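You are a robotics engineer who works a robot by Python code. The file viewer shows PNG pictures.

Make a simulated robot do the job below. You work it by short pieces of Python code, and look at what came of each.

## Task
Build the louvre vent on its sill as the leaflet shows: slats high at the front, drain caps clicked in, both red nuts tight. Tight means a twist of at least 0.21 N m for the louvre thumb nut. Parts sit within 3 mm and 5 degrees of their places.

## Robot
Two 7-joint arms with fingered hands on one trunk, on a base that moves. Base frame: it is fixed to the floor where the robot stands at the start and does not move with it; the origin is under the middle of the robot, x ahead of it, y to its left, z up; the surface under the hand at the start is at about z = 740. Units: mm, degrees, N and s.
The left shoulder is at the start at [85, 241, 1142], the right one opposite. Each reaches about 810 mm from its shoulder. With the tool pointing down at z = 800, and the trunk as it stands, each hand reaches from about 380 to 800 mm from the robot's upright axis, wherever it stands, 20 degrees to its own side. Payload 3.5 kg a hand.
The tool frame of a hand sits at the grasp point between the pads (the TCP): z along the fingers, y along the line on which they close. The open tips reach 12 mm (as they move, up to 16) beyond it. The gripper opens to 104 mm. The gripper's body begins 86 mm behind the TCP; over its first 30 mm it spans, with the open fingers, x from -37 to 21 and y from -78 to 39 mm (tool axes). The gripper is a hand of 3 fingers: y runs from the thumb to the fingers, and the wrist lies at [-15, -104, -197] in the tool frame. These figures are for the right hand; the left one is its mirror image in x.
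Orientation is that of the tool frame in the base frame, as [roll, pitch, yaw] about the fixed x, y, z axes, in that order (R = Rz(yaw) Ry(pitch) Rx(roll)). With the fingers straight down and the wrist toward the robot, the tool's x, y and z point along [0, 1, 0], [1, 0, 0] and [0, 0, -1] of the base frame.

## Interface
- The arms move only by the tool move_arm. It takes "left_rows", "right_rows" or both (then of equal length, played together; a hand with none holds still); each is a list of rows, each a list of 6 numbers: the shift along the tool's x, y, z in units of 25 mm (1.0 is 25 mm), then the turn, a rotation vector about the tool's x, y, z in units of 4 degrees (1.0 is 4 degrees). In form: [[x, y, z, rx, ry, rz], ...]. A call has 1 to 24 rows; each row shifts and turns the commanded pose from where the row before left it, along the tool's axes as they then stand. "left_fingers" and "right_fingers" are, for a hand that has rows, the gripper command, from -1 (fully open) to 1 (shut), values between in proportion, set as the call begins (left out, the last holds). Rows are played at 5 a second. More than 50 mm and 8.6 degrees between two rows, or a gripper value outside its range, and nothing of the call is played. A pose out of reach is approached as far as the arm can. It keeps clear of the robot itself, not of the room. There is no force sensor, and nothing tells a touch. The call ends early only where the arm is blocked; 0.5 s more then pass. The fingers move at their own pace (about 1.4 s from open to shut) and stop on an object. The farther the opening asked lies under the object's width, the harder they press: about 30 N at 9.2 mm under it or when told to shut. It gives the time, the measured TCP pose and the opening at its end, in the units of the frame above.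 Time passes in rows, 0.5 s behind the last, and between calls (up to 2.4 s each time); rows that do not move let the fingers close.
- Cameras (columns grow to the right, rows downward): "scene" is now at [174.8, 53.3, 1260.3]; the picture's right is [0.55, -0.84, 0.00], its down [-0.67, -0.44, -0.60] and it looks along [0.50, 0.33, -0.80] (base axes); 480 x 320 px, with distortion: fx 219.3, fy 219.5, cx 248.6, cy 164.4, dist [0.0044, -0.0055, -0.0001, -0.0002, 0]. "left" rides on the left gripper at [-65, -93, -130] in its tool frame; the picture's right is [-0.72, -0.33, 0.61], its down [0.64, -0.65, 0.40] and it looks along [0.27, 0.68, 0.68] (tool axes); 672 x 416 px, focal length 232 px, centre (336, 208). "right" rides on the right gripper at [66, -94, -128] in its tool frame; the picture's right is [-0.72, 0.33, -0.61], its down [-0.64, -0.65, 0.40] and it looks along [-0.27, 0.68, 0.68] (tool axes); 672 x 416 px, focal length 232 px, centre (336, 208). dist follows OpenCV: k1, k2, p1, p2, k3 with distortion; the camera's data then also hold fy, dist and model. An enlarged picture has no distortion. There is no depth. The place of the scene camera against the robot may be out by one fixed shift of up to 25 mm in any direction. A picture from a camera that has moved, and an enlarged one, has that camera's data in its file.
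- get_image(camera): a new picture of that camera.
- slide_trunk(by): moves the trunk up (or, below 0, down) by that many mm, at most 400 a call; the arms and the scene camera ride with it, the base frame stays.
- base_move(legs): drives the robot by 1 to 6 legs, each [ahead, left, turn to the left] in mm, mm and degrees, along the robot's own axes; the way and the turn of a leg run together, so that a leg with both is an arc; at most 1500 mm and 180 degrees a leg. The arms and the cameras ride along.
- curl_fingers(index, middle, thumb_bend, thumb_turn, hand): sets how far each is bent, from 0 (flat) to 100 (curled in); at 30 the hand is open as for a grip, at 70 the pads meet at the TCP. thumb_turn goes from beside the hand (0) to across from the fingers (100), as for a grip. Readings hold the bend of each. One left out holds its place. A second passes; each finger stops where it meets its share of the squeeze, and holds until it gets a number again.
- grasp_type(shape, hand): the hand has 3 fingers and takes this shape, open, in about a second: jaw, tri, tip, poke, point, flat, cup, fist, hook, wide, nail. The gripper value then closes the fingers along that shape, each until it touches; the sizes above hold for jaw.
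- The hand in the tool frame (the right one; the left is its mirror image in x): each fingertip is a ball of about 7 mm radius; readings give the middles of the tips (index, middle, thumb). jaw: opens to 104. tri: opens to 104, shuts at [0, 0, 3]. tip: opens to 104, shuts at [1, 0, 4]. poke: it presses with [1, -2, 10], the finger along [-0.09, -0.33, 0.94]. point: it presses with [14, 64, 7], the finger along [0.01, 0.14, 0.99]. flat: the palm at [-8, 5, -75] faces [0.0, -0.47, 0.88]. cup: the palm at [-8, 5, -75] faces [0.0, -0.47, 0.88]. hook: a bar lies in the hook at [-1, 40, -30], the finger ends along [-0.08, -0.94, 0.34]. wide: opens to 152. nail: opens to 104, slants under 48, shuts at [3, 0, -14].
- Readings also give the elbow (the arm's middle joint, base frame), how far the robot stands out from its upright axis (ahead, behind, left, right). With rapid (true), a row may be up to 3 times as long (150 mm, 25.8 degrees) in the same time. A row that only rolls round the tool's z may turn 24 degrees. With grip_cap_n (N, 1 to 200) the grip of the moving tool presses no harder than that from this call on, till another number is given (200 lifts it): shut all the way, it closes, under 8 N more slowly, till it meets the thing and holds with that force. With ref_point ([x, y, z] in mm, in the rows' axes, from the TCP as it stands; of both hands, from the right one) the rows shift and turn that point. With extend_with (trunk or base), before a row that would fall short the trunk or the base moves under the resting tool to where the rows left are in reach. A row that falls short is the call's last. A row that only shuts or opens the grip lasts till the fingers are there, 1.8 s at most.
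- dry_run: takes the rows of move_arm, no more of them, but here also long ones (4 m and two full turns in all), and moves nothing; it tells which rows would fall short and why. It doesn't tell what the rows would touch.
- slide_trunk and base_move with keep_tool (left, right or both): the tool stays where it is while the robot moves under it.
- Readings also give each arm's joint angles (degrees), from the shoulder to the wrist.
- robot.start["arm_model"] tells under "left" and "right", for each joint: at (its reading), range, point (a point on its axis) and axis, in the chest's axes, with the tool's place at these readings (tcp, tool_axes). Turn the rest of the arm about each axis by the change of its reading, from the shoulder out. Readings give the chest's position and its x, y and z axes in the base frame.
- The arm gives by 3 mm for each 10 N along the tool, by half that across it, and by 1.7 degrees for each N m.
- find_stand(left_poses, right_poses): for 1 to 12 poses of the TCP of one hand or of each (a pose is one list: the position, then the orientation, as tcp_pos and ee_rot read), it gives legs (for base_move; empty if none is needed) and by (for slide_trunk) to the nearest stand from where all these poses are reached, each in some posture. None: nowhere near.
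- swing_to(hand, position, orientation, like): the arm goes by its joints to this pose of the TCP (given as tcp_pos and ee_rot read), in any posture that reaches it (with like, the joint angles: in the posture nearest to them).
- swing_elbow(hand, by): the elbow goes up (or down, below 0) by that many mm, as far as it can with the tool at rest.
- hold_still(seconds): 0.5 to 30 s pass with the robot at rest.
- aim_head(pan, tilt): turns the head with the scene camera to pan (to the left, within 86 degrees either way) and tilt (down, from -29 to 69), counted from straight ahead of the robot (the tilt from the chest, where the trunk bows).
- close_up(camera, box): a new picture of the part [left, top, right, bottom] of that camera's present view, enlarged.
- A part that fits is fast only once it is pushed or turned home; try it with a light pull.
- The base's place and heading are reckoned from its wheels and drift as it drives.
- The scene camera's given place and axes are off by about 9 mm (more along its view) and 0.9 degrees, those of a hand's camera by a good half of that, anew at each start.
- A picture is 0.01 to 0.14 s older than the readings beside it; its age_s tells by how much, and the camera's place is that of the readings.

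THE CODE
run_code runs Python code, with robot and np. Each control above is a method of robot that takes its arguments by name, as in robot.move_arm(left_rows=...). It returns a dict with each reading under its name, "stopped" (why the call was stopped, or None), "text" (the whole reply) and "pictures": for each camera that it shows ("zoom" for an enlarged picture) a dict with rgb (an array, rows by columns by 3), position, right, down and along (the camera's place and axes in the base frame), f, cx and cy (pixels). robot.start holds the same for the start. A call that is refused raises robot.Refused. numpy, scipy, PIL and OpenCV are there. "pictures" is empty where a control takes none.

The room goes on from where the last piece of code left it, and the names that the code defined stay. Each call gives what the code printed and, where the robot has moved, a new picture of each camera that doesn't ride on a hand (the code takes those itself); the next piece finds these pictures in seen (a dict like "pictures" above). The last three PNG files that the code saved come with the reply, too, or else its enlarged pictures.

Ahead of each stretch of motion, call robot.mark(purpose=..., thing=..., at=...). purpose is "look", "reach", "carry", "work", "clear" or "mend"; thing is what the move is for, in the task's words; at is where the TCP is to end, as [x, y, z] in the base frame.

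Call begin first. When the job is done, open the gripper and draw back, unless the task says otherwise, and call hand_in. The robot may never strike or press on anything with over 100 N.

Request:
begin()

```text
The code runs in /workdir/runs/start0.
time_s: 0.0
left_tcp_pos: [306.4, 477.8, 1057.4]
left_ee_rot: [179.9, 0.0, 90.0]
left_opening: 103.7
left_shape: jaw
left_bend: [30.0, 30.0, 30.0, 97.0]
left_fingertips: [[-5.8, 58.0, 2.9], [11.3, 59.2, 3.4], [0.5, -59.6, 2.1]]
left_joint angles: [-4.6, 59.7, 71.2, 129.5, 84.9, -112.9, 11.3]
left_elbow: [62.5, 514.8, 1017.3]
right_tcp_pos: [544.7, 45.0, 1096.3]
right_ee_rot: [179.9, 0.1, 90.0]
right_opening: 103.4
right_shape: jaw
right_bend: [30.0, 30.0, 30.0, 97.0]
right_fingertips: [[6.7, 58.8, 3.2], [-11.3, 59.4, 4.1], [0.3, -58.8, 2.8]]
right_joint angles: [104.5, 0.6, -65.6, 83.4, 53.0, -106.1, 70.1]
right_elbow: [386.9, -219.2, 1176.1]
trunk travel left (down, up): [-240.0, 514.0]
robot x, y, heading: [3.0, -1.0, 0.1]
stands out: [620.0, 240.0, 577.0, 303.0]
chest position: [65.1, 0.1, 1145.7]
chest axes: [[0.9835, 0.0, -0.1807], [0.0, 1.0, 0.0], [0.1807, 0.0, 0.9835]]
head pan, tilt: [33.3, 53.0]
at 0 s; pictures: scene
```

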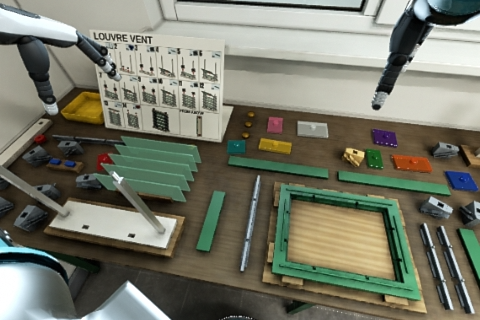

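```python
from PIL import Image
import cv2, json
def save(p,name):
    Image.fromarray(np.asarray(p['rgb']).astype(np.uint8)).save(name)
r=robot.close_up(camera='scene',box=[85,20,235,145])
print(r['text'])
p=r['pictures']['zoom']; print({k:v for k,v in p.items() if k!='rgb'}, p['rgb'].shape)
save(p,'leaf.png')
print(robot.start.keys())
print(robot.start['arm_model'])
```

```text
2.56 times; it has an f, cx and cy of its own
{'position': array([ 174.8,   53.3, 1260.3]), 'right': array([ 0.5496, -0.8354,  0.    ]), 'down': array([-0.6672, -0.4389, -0.6018]), 'along': array([ 0.5028,  0.3307, -0.7986]), 'f': 561.4, 'cx': 466.8, 'cy': 369.5, 'age_s': 0.077} (320, 480, 3)
dict_keys(['stopped', 'text', 'time_s', 'left_tcp_pos', 'left_ee_rot', 'left_opening', 'left_shape', 'left_bend', 'left_fingertips', 'left_joint angles', 'left_elbow', 'right_tcp_pos', 'right_ee_rot', 'right_opening', 'right_shape', 'right_bend', 'right_fingertips', 'right_joint angles', 'right_elbow', 'trunk travel left (down, up)', 'robot x, y, heading', 'stands out', 'chest position', 'chest axes', 'head pan, tilt', 'pictures', 'arm_model'])
{'left': {'at': [-4.58, 59.73, 71.17, 129.48, 84.94, -112.94, 11.32], 'range': [[-66.0, 170.0], [-23.0, 147.0], [-147.0, 147.0], [2.0, 144.0], [-164.0, 164.0], [-115.0, 115.0], [-172.0, 172.0]], 'point': [[20.0, 173.5, 0.0], [20.0, 240.5, 0.0], [16.4, 318.7, -45.5], [19.0, 514.7, -128.9], [54.1, 526.5, -42.9], [115.4, 492.2, 132.9], [155.9, 492.2, 95.7]], 'axis': [[0.0, -1.0, 0.0], [0.9968, 0.0, -0.0798], [0.0402, -0.8636, 0.5025], [0.9212, -0.1627, -0.3534], [-0.3242, 0.1808, -0.9285], [-0.1329, -0.9805, -0.1446], [-0.7362, 0.0, 0.6768]], 'slides': [False, False, False, False, False, False, False], 'tcp': [253.8, 477.1, -42.3], 'tool_axes': [[0.0, 1.0, 0.0], [0.9835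, 0.0, 0.1807], [0.1807, 0.0, -0.9835]]}, 'right': {'at': [104.54, 0.64, -65.59, 83.4, 53.01, -106.11, 70.06], 'range': [[-66.0, 170.0], [-23.0, 147.0], [-147.0, 147.0], [2.0, 144.0], [-164.0, 164.0], [-115.0, 115.0], [-172.0, 172.0]], 'point': [[20.0, -173.5, 0.0], [20.0, -240.5, 0.0], [107.6, -241.5, 22.7], [309.2, -217.8, 87.3], [338.8, -140.6, 131.3], [342.2, 30.4, 212.5], [382.6, 30.4, 175.3]], 'axis': [[0.0, -1.0, 0.0], [0.2511, 0.0, -0.968], [0.9679, -0.0113, 0.2511], [-0.2331, -0.4132, 0.8803], [0.018, 0.9032, 0.4288], [0.6364, -0.3411, 0.6919], [0.7359, -0.0005, -0.6771]], 'slides': [False, False, False, False, False, False, False], 'tcp': [480.5, 45.4, 37.3], 'tool_axes': [[0.0004, 1.0, -0.0003], [0.9836, -0.0003, 0.1802], [0.1802, -0.0004, -0.9836]]}}
at 0 s; pictures: leaf.png
```

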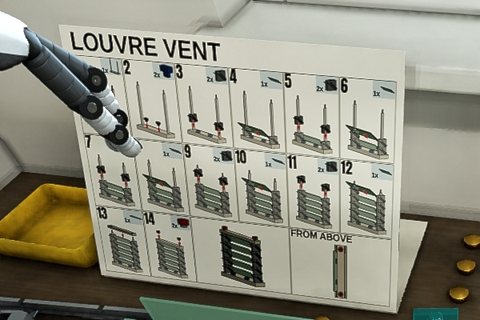

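```python
def zoom(cam,box,name=None,scale=2):
    r=robot.close_up(camera=cam,box=[float(b) for b in box])
    p=r['pictures']['zoom']
    if name:
        im=Image.fromarray(np.asarray(p['rgb']).astype(np.uint8))
        im=im.resize((im.width*scale,im.height*scale),Image.LANCZOS)
        im.save(name)
    return p
z1=zoom('scene',[95,35,170,85],'a.png')
z2=zoom('scene',[155,40,230,90],'b.png')
z3=zoom('scene',[95,80,170,130],'c.png')
```

```text
at 0 s; pictures: a.png, b.png, c.png
```

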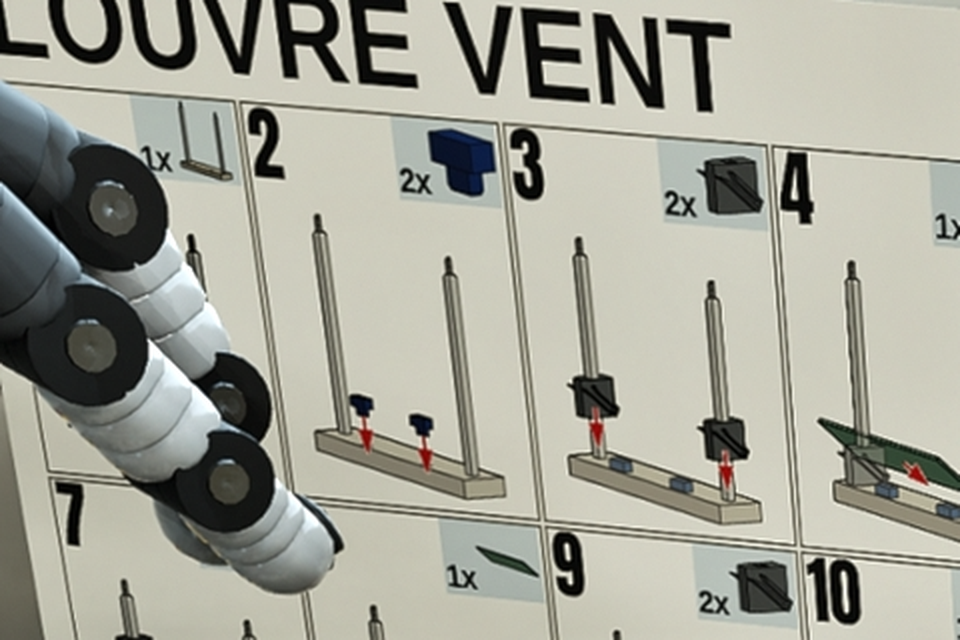

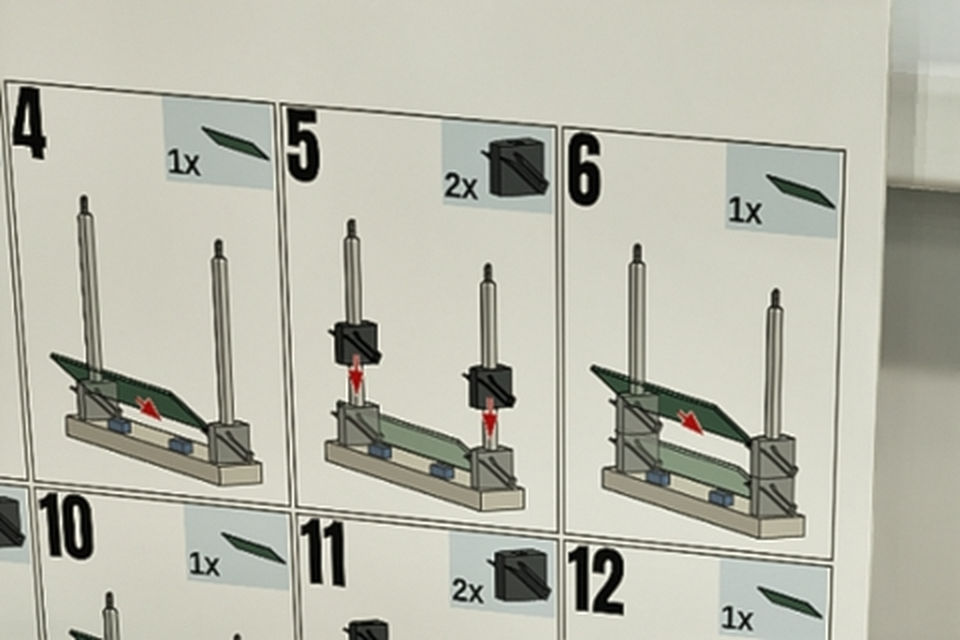

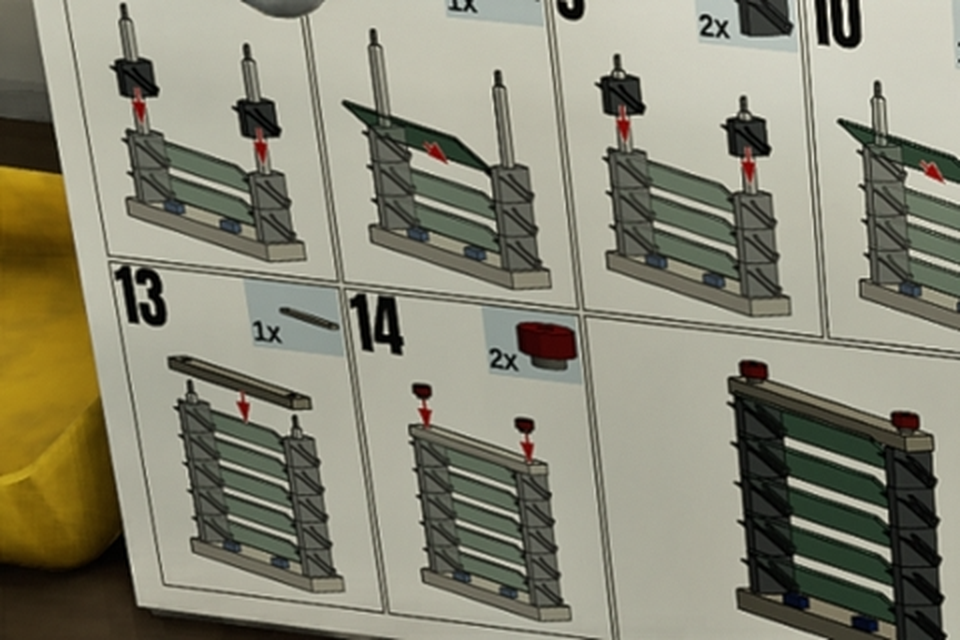

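```python
z1=zoom('scene',[150,88,230,141],'a.png')
z2=zoom('scene',[0,120,120,200],'b.png')
z3=zoom('scene',[0,130,220,277],'c.png')
```

```text
at 0 s; pictures: a.png, b.png, c.png
```

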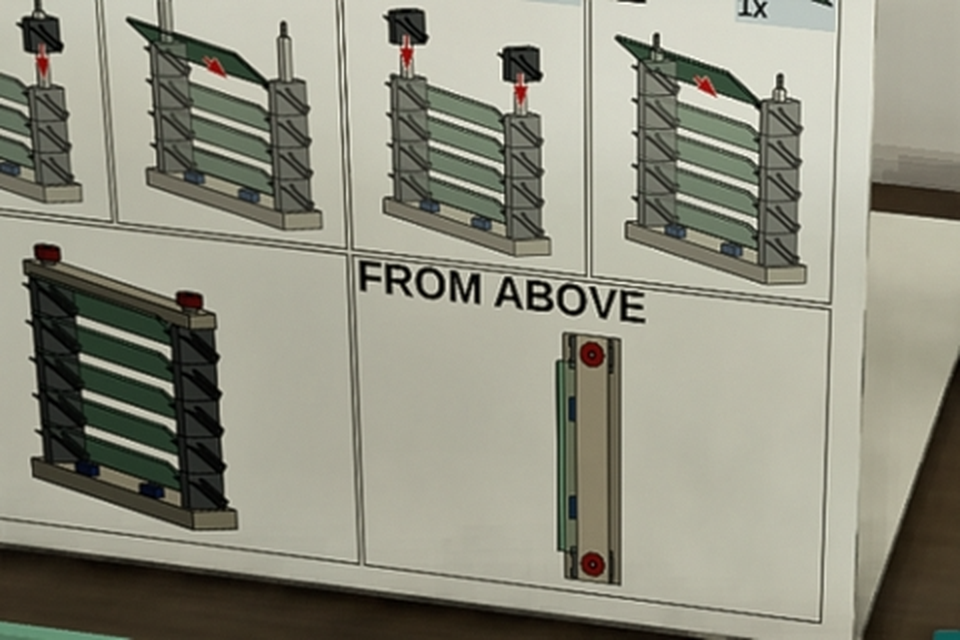

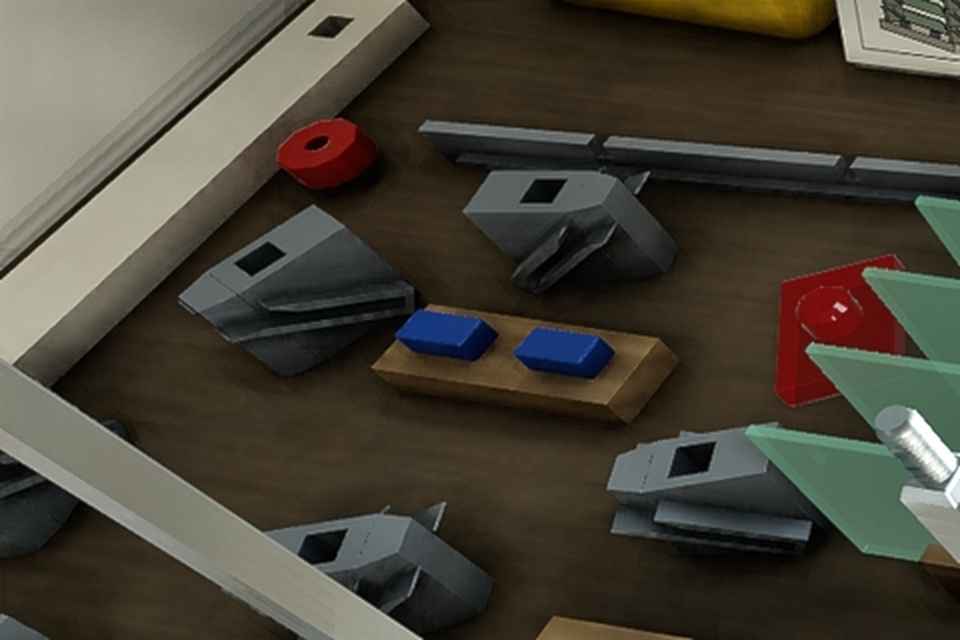

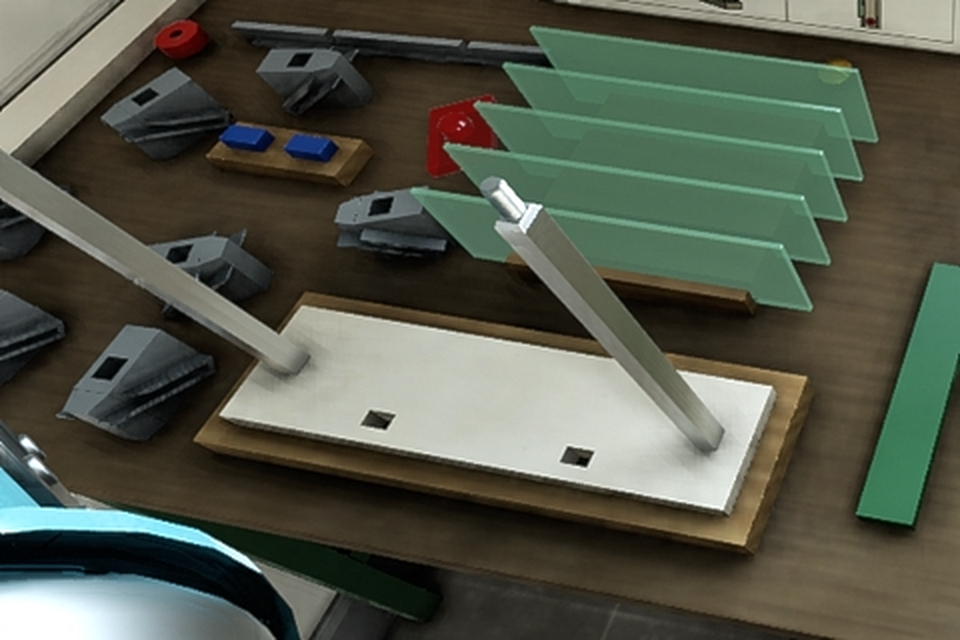

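```python
def ray(p,u,v):
    f=p.get('f',p.get('fx')); fy=p.get('fy',f)
    x=(u-p['cx'])/f; y=(v-p['cy'])/fy
    if 'dist' in p and p['dist'] is not None:
        K=np.array([[f,0,p['cx']],[0,fy,p['cy']],[0,0,1.]])
        xy=cv2.undistortPoints(np.array([[[u,v]]],float),K,np.array(p['dist'],float))[0,0]
        x,y=xy
    d=np.array(p['along'])+x*np.array(p['right'])+y*np.array(p['down'])
    return np.array(p['position'],float), d/np.linalg.norm(d)
def onz(p,u,v,z):
    o,d=ray(p,u,v); return o+d*(z-o[2])/d[2]
def proj(p,X):
    X=np.asarray(X,float)-np.array(p['position'])
    f=p.get('f',p.get('fx')); fy=p.get('fy',f)
    zc=X@np.array(p['along'])
    return np.stack([p['cx']+f*(X@np.array(p['right']))/zc, p['cy']+fy*(X@np.array(p['down']))/zc],-1)
s0=robot.start['pictures']['scene']
print({k:v for k,v in s0.items() if k!='rgb'})
for n,(u,v) in dict(postR=(162,231),postL=(66,213),edge1=(100,255),edge2=(400,312),back1=(235,105),back2=(470,128),leaf=(160,135),sl=(160,195),blkR=(445,150),blkR2=(435,210),nut=(42,139)).items():
    print(n,onz(s0,u,v,740).round())
z1=zoom('scene',[220,100,360,193],'a.png')
z2=zoom('scene',[340,110,480,203],'b.png')
z3=zoom('scene',[270,180,480,320],'c.png')
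```

```text
{'position': array([ 174.8,   53.3, 1260.3]), 'right': array([ 0.5496, -0.8354,  0.    ]), 'down': array([-0.6672, -0.4389, -0.6018]), 'along': array([ 0.5028,  0.3307, -0.7986]), 'f': 219.3, 'cx': 248.6, 'cy': 164.4, 'fy': 219.5, 'dist': array([ 0.0044, -0.0055, -0.0001, -0.0002,  0.    ]), 'model': 'radial', 'age_s': 0.077}
postR [219. 333. 740.]
postL [118. 572. 740.]
edge1 [103. 409. 740.]
edge2 [ 362. -181.  740.]
back1 [706. 463. 740.]
back2 [1046. -276.  740.]
leaf [443. 580. 740.]
sl [286. 411. 740.]
blkR [ 887. -213.  740.]
blkR2 [ 643. -212.  740.]
nut [219. 887. 740.]
at 0 s; pictures: a.png, b.png, c.png
```

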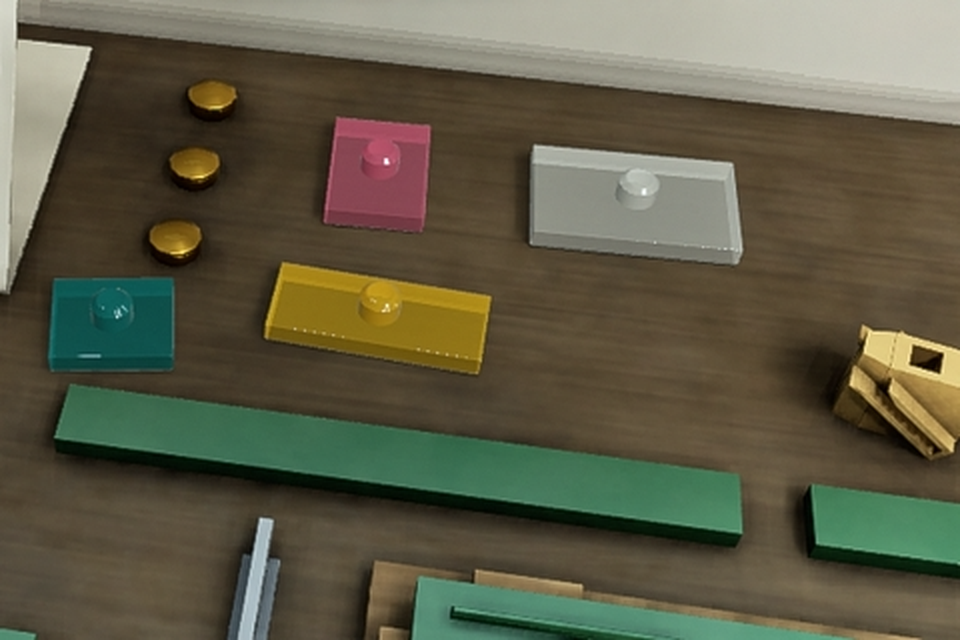

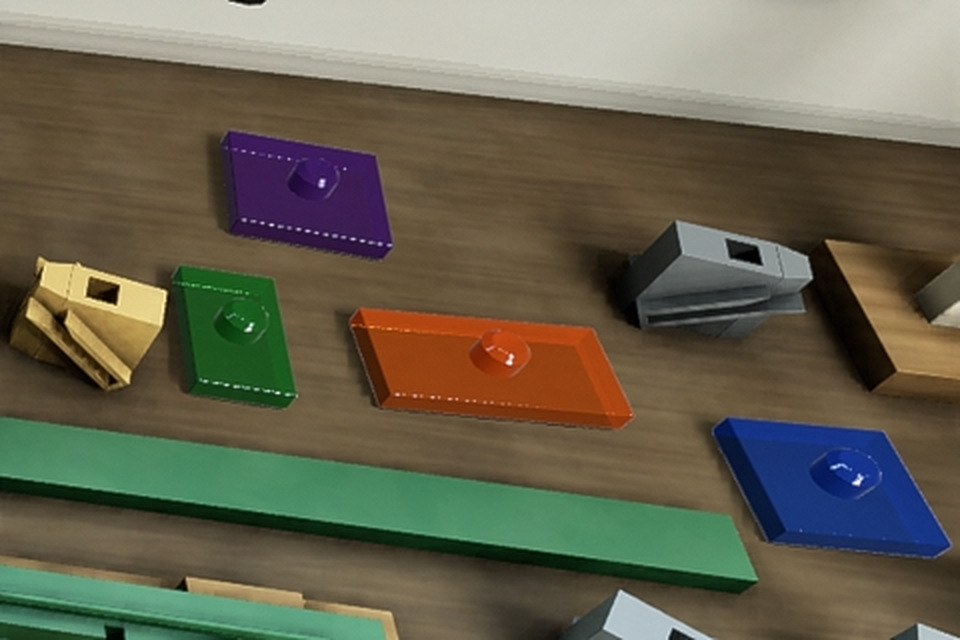

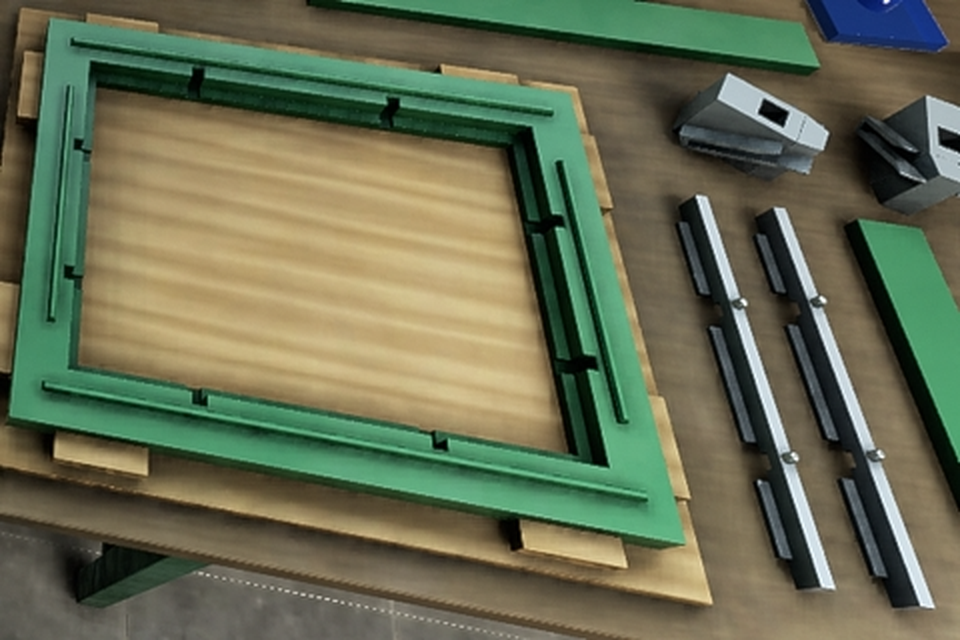

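```python
robot.mark(purpose='look',thing='louvre vent parts on the bench',at=[306,478,1057])
r=robot.aim_head(pan=72,tilt=45)
print(r['text'])
sL=r['pictures']['scene']
def big(p,name,s=2):
    im=Image.fromarray(np.asarray(p['rgb']).astype(np.uint8)); im.resize((im.width*s,im.height*s),Image.LANCZOS).save(name)
big(sL,'a.png')
```

```text
time_s: 1.4
left_tcp_pos: [306.4, 477.8, 1057.4]
left_ee_rot: [179.9, 0.0, 90.0]
left_opening: 103.7
left_shape: jaw
left_bend: [30.0, 30.0, 30.0, 97.0]
left_fingertips: [[-5.8, 58.0, 2.9], [11.3, 59.2, 3.4], [0.5, -59.6, 2.1]]
left_joint angles: [-4.6, 59.7, 71.2, 129.5, 84.9, -112.9, 11.3]
left_elbow: [62.5, 514.8, 1017.3]
right_tcp_pos: [544.7, 45.0, 1096.3]
right_ee_rot: [179.9, 0.1, 90.0]
right_opening: 103.4
right_shape: jaw
right_bend: [30.0, 30.0, 30.0, 97.0]
right_fingertips: [[6.7, 58.8, 3.2], [-11.3, 59.4, 4.1], [0.3, -58.8, 2.8]]
right_joint angles: [104.5, 0.6, -65.6, 83.4, 53.0, -106.1, 70.1]
right_elbow: [386.9, -219.2, 1176.1]
trunk travel left (down, up): [-240.0, 514.0]
robot x, y, heading: [3.0, -1.0, 0.1]
stands out: [620.0, 240.0, 577.0, 303.0]
chest position: [65.1, 0.1, 1145.7]
chest axes: [[0.9835, 0.0, -0.1807], [0.0, 1.0, 0.0], [0.1807, 0.0, 0.9835]]
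head pan, tilt: [72.0, 45.0]
Traceback (most recent call last):
  File "code5", line 5, in <module>
    sL=r['pictures']['scene']
       ~~~~~~~~~~~~~^^^^^^^^^
KeyError: 'scene'
at 1 s; pictures: scene
```

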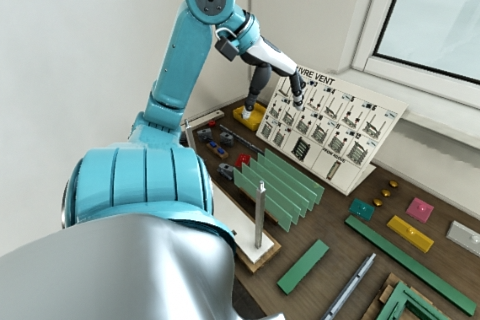

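```python
def big(p,name,s=2):
    im=Image.fromarray(np.asarray(p['rgb']).astype(np.uint8)); im.resize((im.width*s,im.height*s),Image.LANCZOS).save(name)
sL=seen['scene']
def pic(cam):
    return robot.get_image(camera=cam)['pictures'][cam]
hl=pic('left'); hr=pic('right')
r=robot.aim_head(pan=-25,tilt=45)
sR=pic('scene')
big(sR,'a.png'); big(hl,'b.png'); big(hr,'c.png')
print({k:v for k,v in hl.items() if k!='rgb'})
```

```text
{'position': array([ 212.8,  413. , 1188.4]), 'right': array([-0.3259, -0.7205, -0.612 ]), 'down': array([-0.6529,  0.6397, -0.4054]), 'along': array([ 0.6837,  0.2676, -0.679 ]), 'f': 232.4, 'cx': 336.0, 'cy': 208.0, 'age_s': 0.087}
at 4 s; pictures: scene, a.png, b.png, c.png
```

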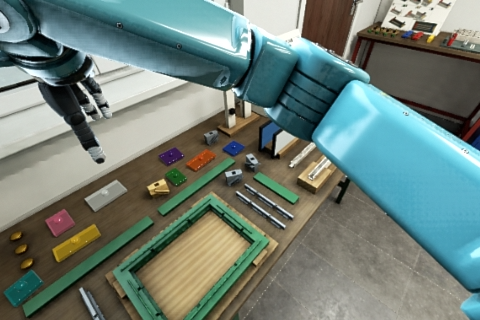

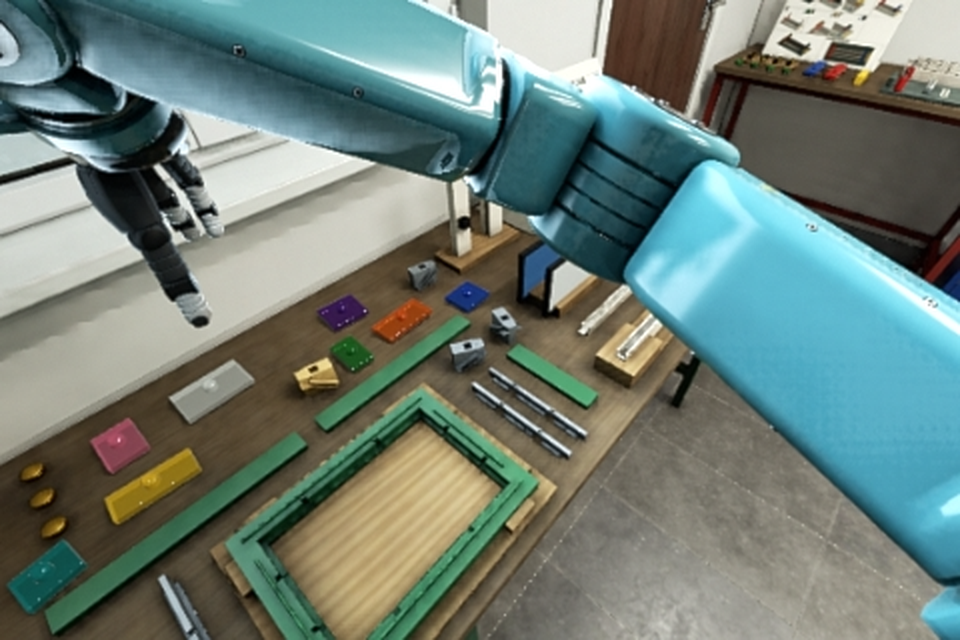

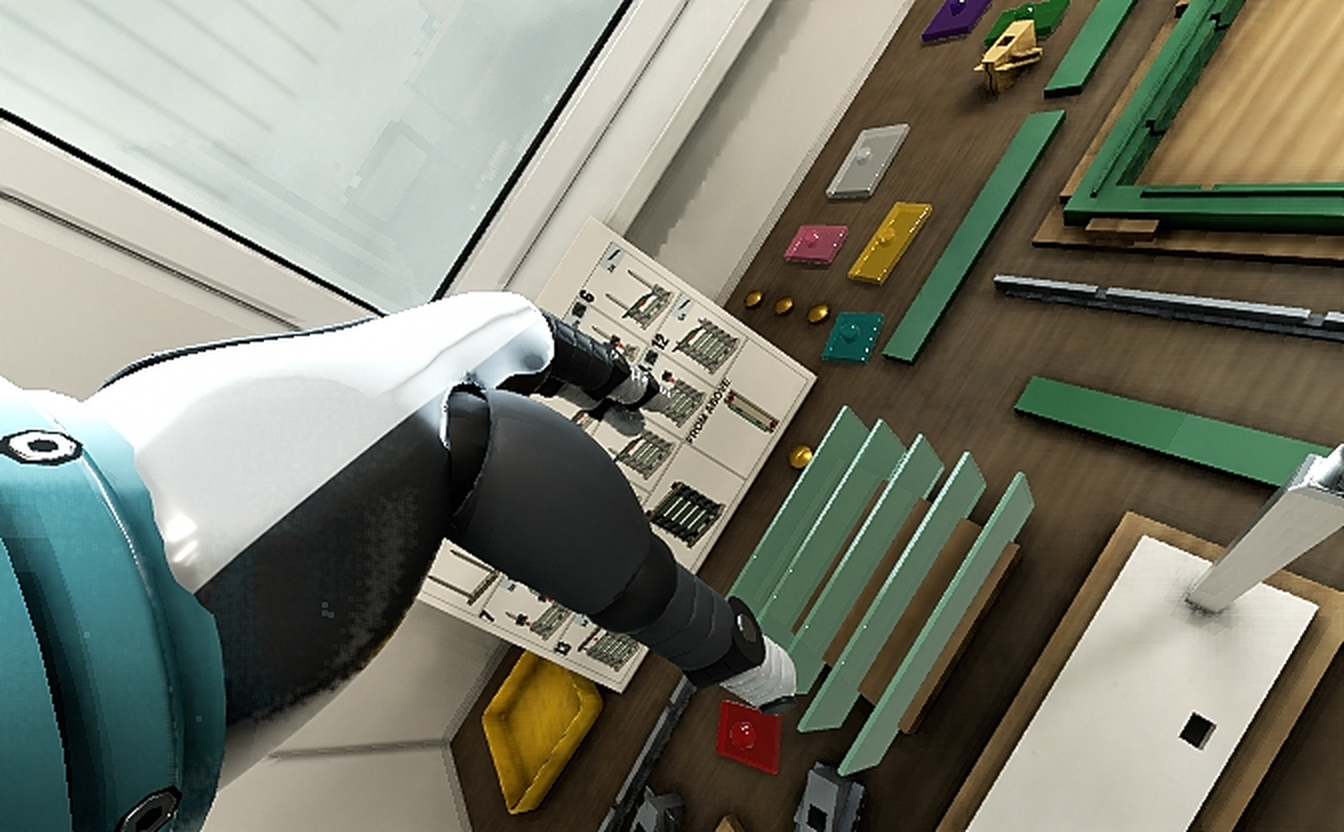

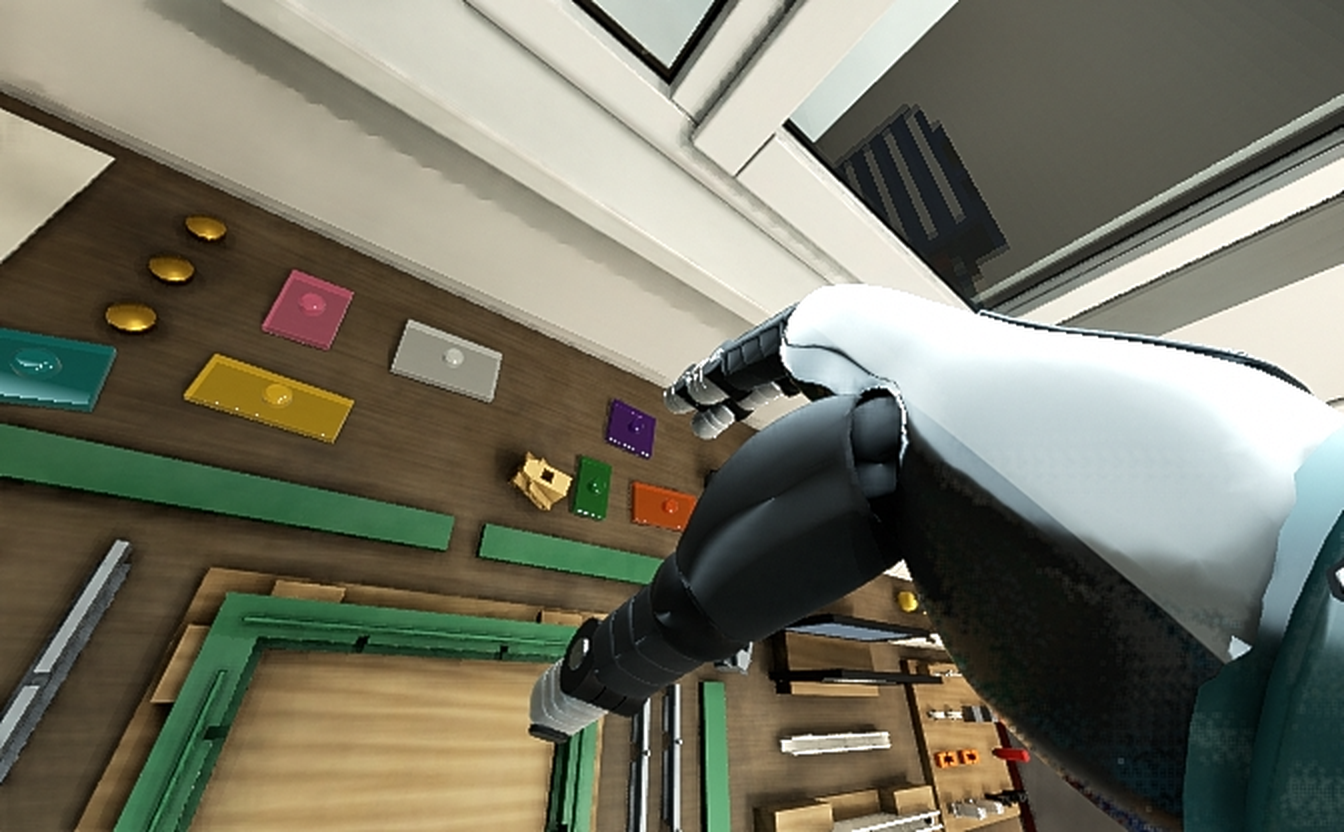

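```python
def tri(obs):
    A=np.zeros((3,3));b=np.zeros(3)
    R=[ray(p,u,v) for p,u,v in obs]
    for o,d in R:
        M=np.eye(3)-np.outer(d,d);A+=M;b+=M@o
    X=np.linalg.solve(A,b)
    return X,[round(float(np.linalg.norm(np.cross(X-o,d))),1) for o,d in R]
print('postR base',tri([(s0,162,231),(hl,1207/2,595/2)]))
print('postR top',tri([(s0,119,181),(hl,1325/2,478/2)]))
print('gold',tri([(s0,245.5,135.3),(hl,819/2,314/2),(hr,131/2,318/2),(sR,53/2,527/2)]))
print('pink',tri([(s0,275.5,123),(hl,813/2,239/2),(hr,312/2,303/2),(sR,119/2,441/2)]))
print('hole',tri([(s0,132.2,234.7),(hl,1197/2,731/2)]))
print({k:v for k,v in sL.items() if k!='rgb'})
big(s0,'a.png',3); big(sL,'b.png',3)
```

```text
postR base (array([223.40283021, 324.63393106, 754.99913334]), [5.5, 5.5])
postR top (array([225.13173033, 323.92084815, 971.74460495]), [6.5, 6.5])
gold (array([610.30311734, 356.83045416, 739.13746245]), [13.1, 12.9, 14.1, 9.7])
pink (array([709.04874291, 296.45918002, 747.38865001]), [11.6, 13.9, 15.2, 13.2])
hole (array([176.11300412, 382.79517882, 743.93044965]), [2.4, 2.4])
{'position': array([ 127.3,  102.8, 1274.6]), 'right': array([ 0.951 , -0.3093,  0.    ]), 'down': array([-0.2186, -0.672 , -0.7075]), 'along': array([ 0.2188,  0.6728, -0.7067]), 'f': 219.3, 'cx': 248.6, 'cy': 164.4, 'fy': 219.5, 'dist': array([ 0.0044, -0.0055, -0.0001, -0.0002,  0.    ]), 'model': 'radial', 'age_s': 0.099}
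at 4 s; pictures: a.png, b.png
```

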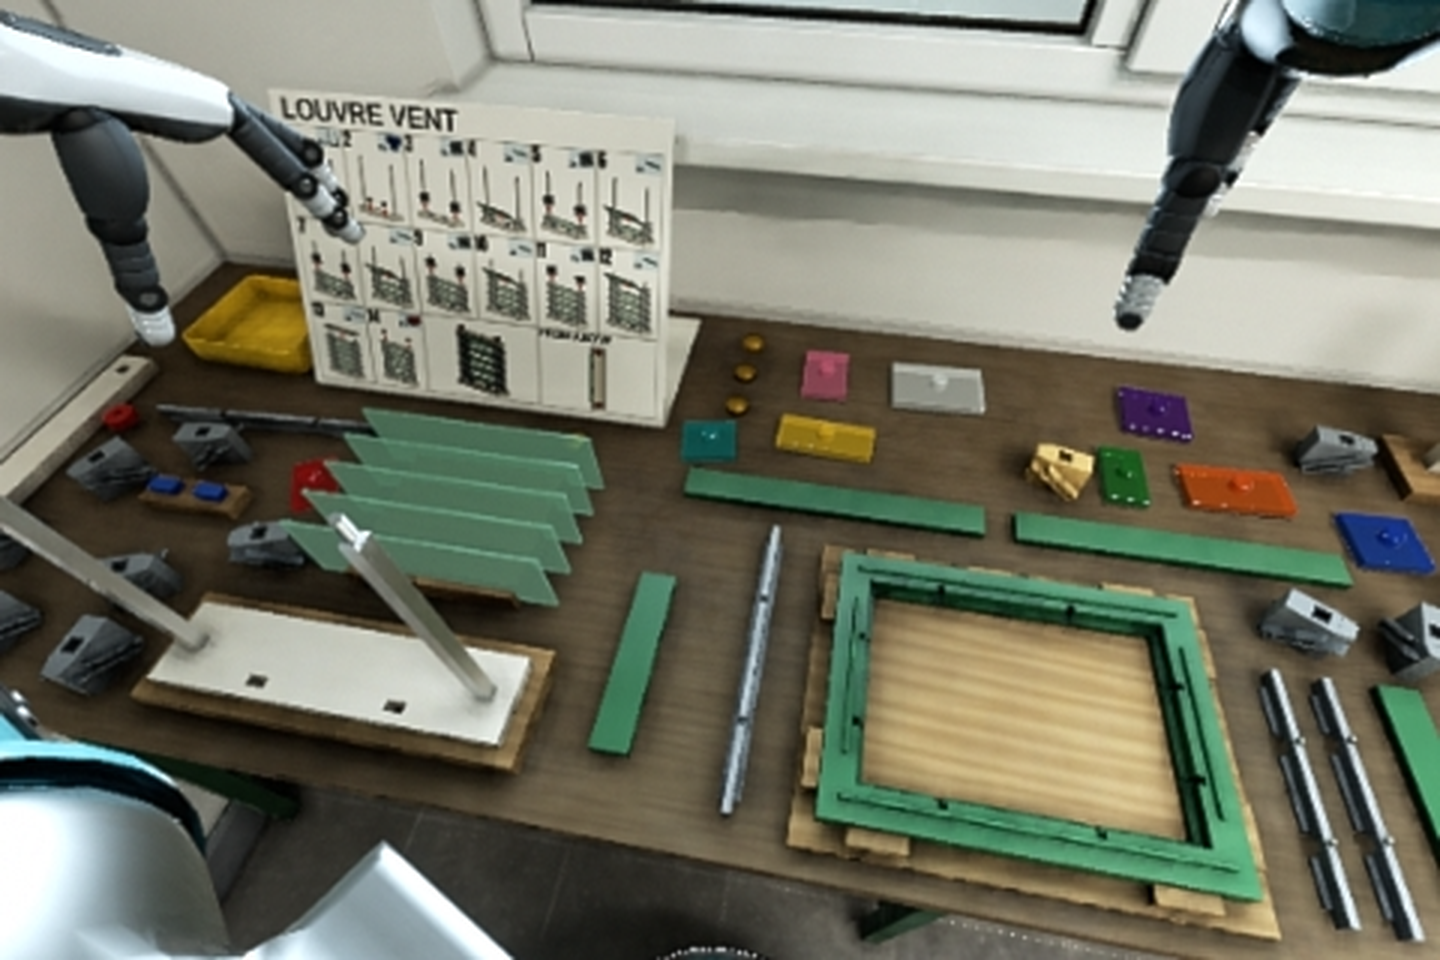

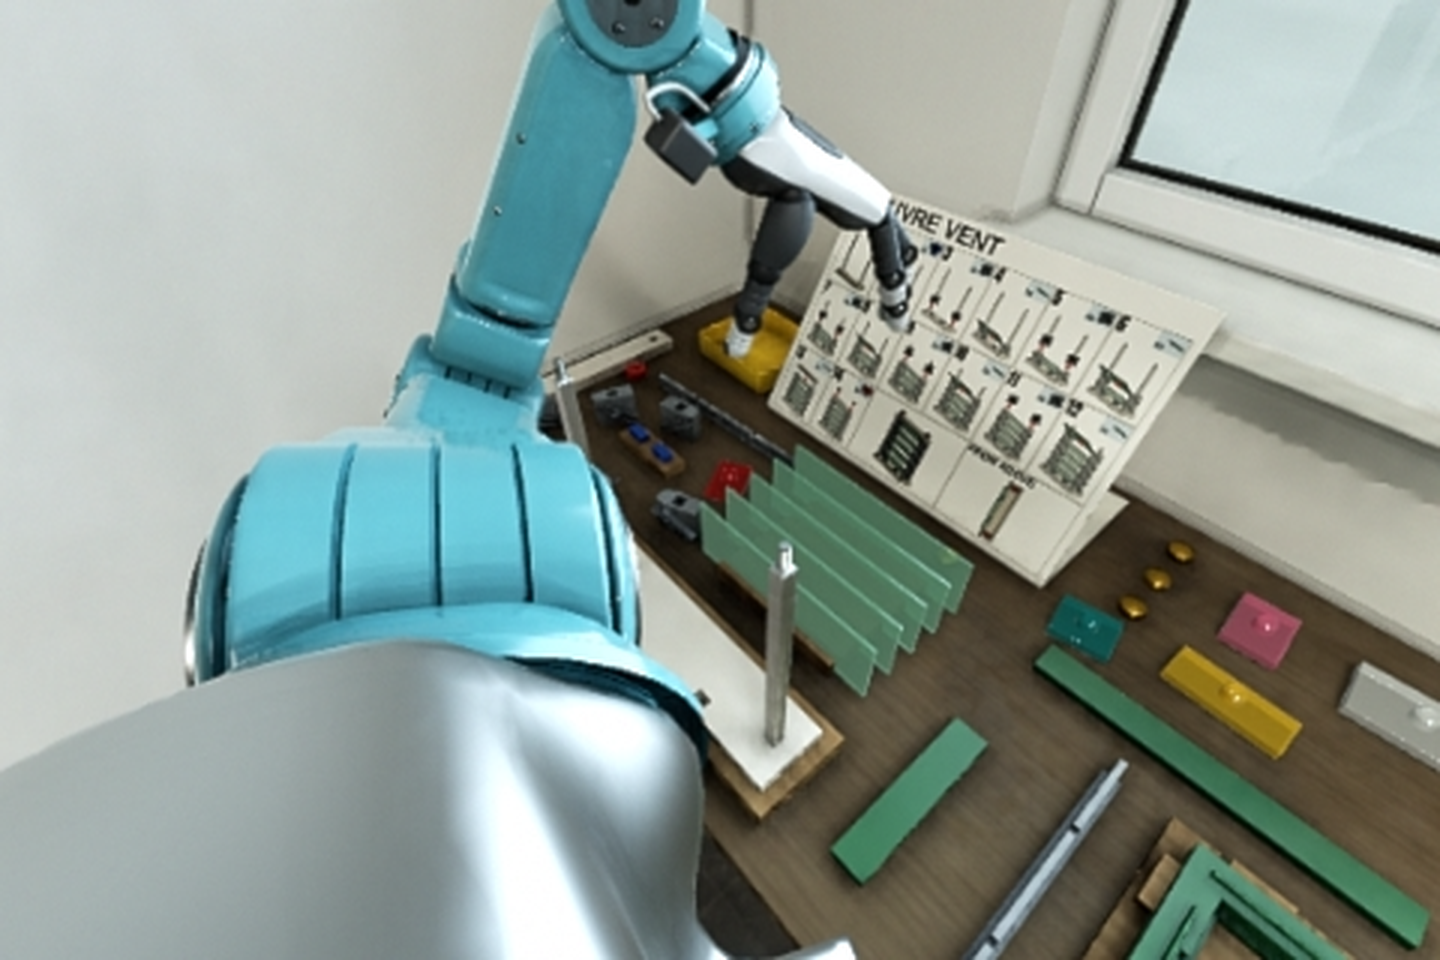

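```python
ang=np.radians(23.7); nn=np.array([np.cos(ang),np.sin(ang),0]); tt=np.array([-np.sin(ang),np.cos(ang),0])
def nt(X): return np.array([X@nn,X@tt,X[2]]).round()
for n,(u,v) in dict(corner=(228,260),wall2=(130,352),wall3=(10,465),e1=(120,745),e2=(700,848),e3=(1250,950),back=(700,315),back2=(1430,395),bar=(125,372),nut=(120,418),h1=(105,480),h2=(215,450),h3=(265,555),h4=(150,580),h5=(95,665),h6=(5,630),h7=(5,555),caps=(190,495),postL=(195,640),postR=(485,692),hR1=(1340,460),hR2=(1310,635),hR3=(1415,650),leafL=(318,383),leafR=(660,425),sl1=(555,603),sl5=(603,487)).items():
    print(n,nt(onz(s0,u/3,v/3,740)))
print(nt(np.array(robot.start['left_tcp_pos'])),nt(np.array(robot.start['left_elbow'])))
```

```text
corner [839. 799. 740.]
wall2 [652. 796. 740.]
wall3 [477. 794. 740.]
e1 [248. 478. 740.]
e2 [255.  24. 740.]
e3 [ 256. -342.  740.]
back [832. 147. 740.]
back2 [ 832. -687.  740.]
bar [620. 777. 740.]
nut [555. 730. 740.]
h1 [476. 682. 740.]
h2 [531. 598. 740.]
h3 [423. 470. 740.]
h4 [382. 557. 740.]
h5 [302. 546. 740.]
h6 [317. 647. 740.]
h7 [382. 709. 740.]
caps [474. 585. 740.]
postL [336. 478. 740.]
postR [335. 218. 740.]
hR1 [ 713. -552.  740.]
hR2 [ 499. -455.  740.]
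hR3 [ 500. -539.  740.]
leafL [641. 547. 740.]
leafR [643. 150. 740.]
sl1 [421. 189. 740.]
sl5 [552. 186. 740.]
[ 473.  314. 1057.] [ 264.  446. 1017.]
at 4 s; pictures: none, as the robot has not moved
```

```python
import time
t0=time.time(); p=zoom('left',[400,200,512,269.33]); print(time.time()-t0,p['rgb'].shape,p['f'],p['cx'],p['cy'])
t0=time.time(); p=zoom('scene',[80,80,160,133.333]); print(time.time()-t0,p['rgb'].shape,p['f'],p['cx'],p['cy'])
t0=time.time(); p=zoom('scene',[0,0,480,320]); print(time.time()-t0,p['rgb'].shape,p['f'],p['cx'],p['cy'])
print([m for m in dir(robot) if not m.startswith('_')])
import os; print(os.cpu_count(), cv2.__version__)
```

```text
1.1667437553405762 (416, 672, 3) 1394.5 -384.0 48.1
0.7469258308410645 (320, 480, 3) 1316.9 1011.5 505.9
0.9349606037139893 (320, 480, 3) 217.1 248.6 164.3
['Refused', 'start']
2 4.12.0
at 4 s; pictures: 019_zoom.png, 020_zoom.png, 021_zoom.png
```

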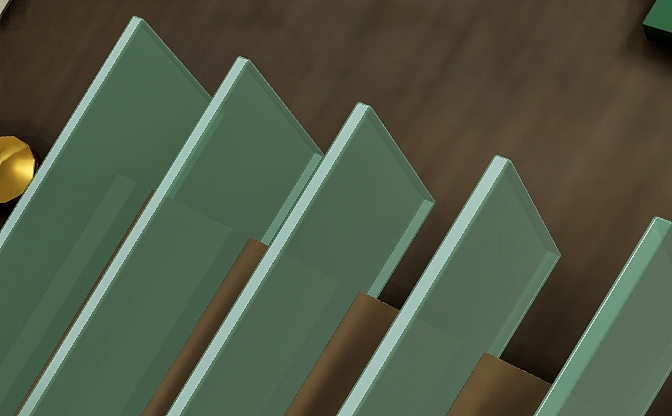

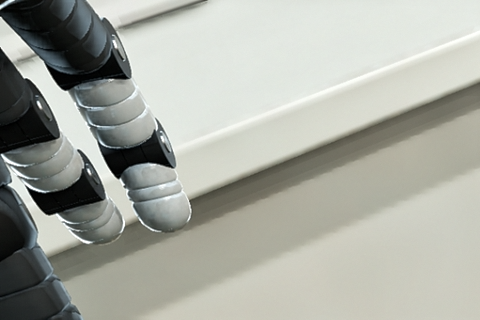

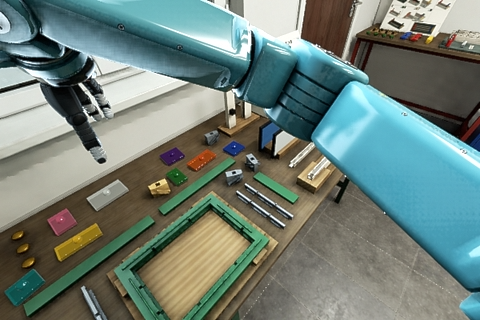

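```python
from scipy.spatial.transform import Rotation as Rot
import pickle
SZ={'scene':(480,320),'left':(672,416),'right':(672,416)}
F0={'scene':219.3,'left':232.4,'right':232.4}
C0={'scene':(248.6,164.4),'left':(336,208),'right':(336,208)}
ST=dict(robot.start); ST['head pan, tilt']=[-25,45]
STAND=[0]
def upd(r):
    for k,v in r.items():
        if k not in('pictures','text'): ST[k]=v
    return r
def snapst():
    return {k:ST[k] for k in ST if k not in('pictures','text','arm_model')}
PICS={}
def mosaic(cam,box=None,k=3,key=None):
    W,H=SZ[cam]
    if box is None: box=[0,0,W,H]
    l,t,r_,b=box
    l=max(0,l);t=max(0,t);r_=min(W,r_);b=min(H,b)
    tw,th=W/k,H/k
    nx=max(1,int(np.ceil((r_-l-2)/(tw-2)-1e-6))); ny=max(1,int(np.ceil((b-t-2)/(th-2)-1e-6)))
    xs=np.linspace(l,r_-tw,nx) if nx>1 else [np.clip((l+r_-tw)/2,0,W-tw)]
    ys=np.linspace(t,b-th,ny) if ny>1 else [np.clip((t+b-th)/2,0,H-th)]
    if nx==1: l=xs[0]; r_=l+tw
    if ny==1: t=ys[0]; b=t+th
    f=F0[cam]*k; cx=(C0[cam][0]-l)*k; cy=(C0[cam][1]-t)*k
    ow,oh=int(round((r_-l)*k)),int(round((b-t)*k))
    out=np.zeros((oh,ow,3),np.uint8)
    for y in ys:
        for x in xs:
            p=robot.close_up(camera=cam,box=[float(x),float(y),float(min(W,x+tw)),float(min(H,y+th))])['pictures']['zoom']
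            s=f/p['f']
            M=np.array([[s,0,cx-0.5-s*(p['cx']-0.5)],[0,s,cy-0.5-s*(p['cy']-0.5)]])
            im=np.asarray(p['rgb']).astype(np.uint8)
            w=cv2.warpAffine(im,M,(ow,oh),flags=cv2.INTER_CUBIC,borderMode=cv2.BORDER_REPLICATE)
            m=cv2.warpAffine(np.full(im.shape[:2],255,np.uint8),M,(ow,oh),flags=cv2.INTER_NEAREST)>0
            out[m]=w[m]
    q=dict(rgb=out,f=f,cx=cx,cy=cy,cam=cam,stand=STAND[0],st=snapst(),**{a:np.array(p[a],float) for a in('position','right','down','along')})
    if key: PICS[key]=q
    return q
A_s=mosaic('scene',[0,60,380,320],4,'A_s'); A_l=mosaic('left',[250,0,672,416],3,'A_l'); A_r=mosaic('right',[0,40,450,416],3,'A_r')
save(A_s,'a.png');save(A_l,'b.png');save(A_r,'c.png')
```

```text
at 4 s; pictures: a.png, b.png, c.png
```

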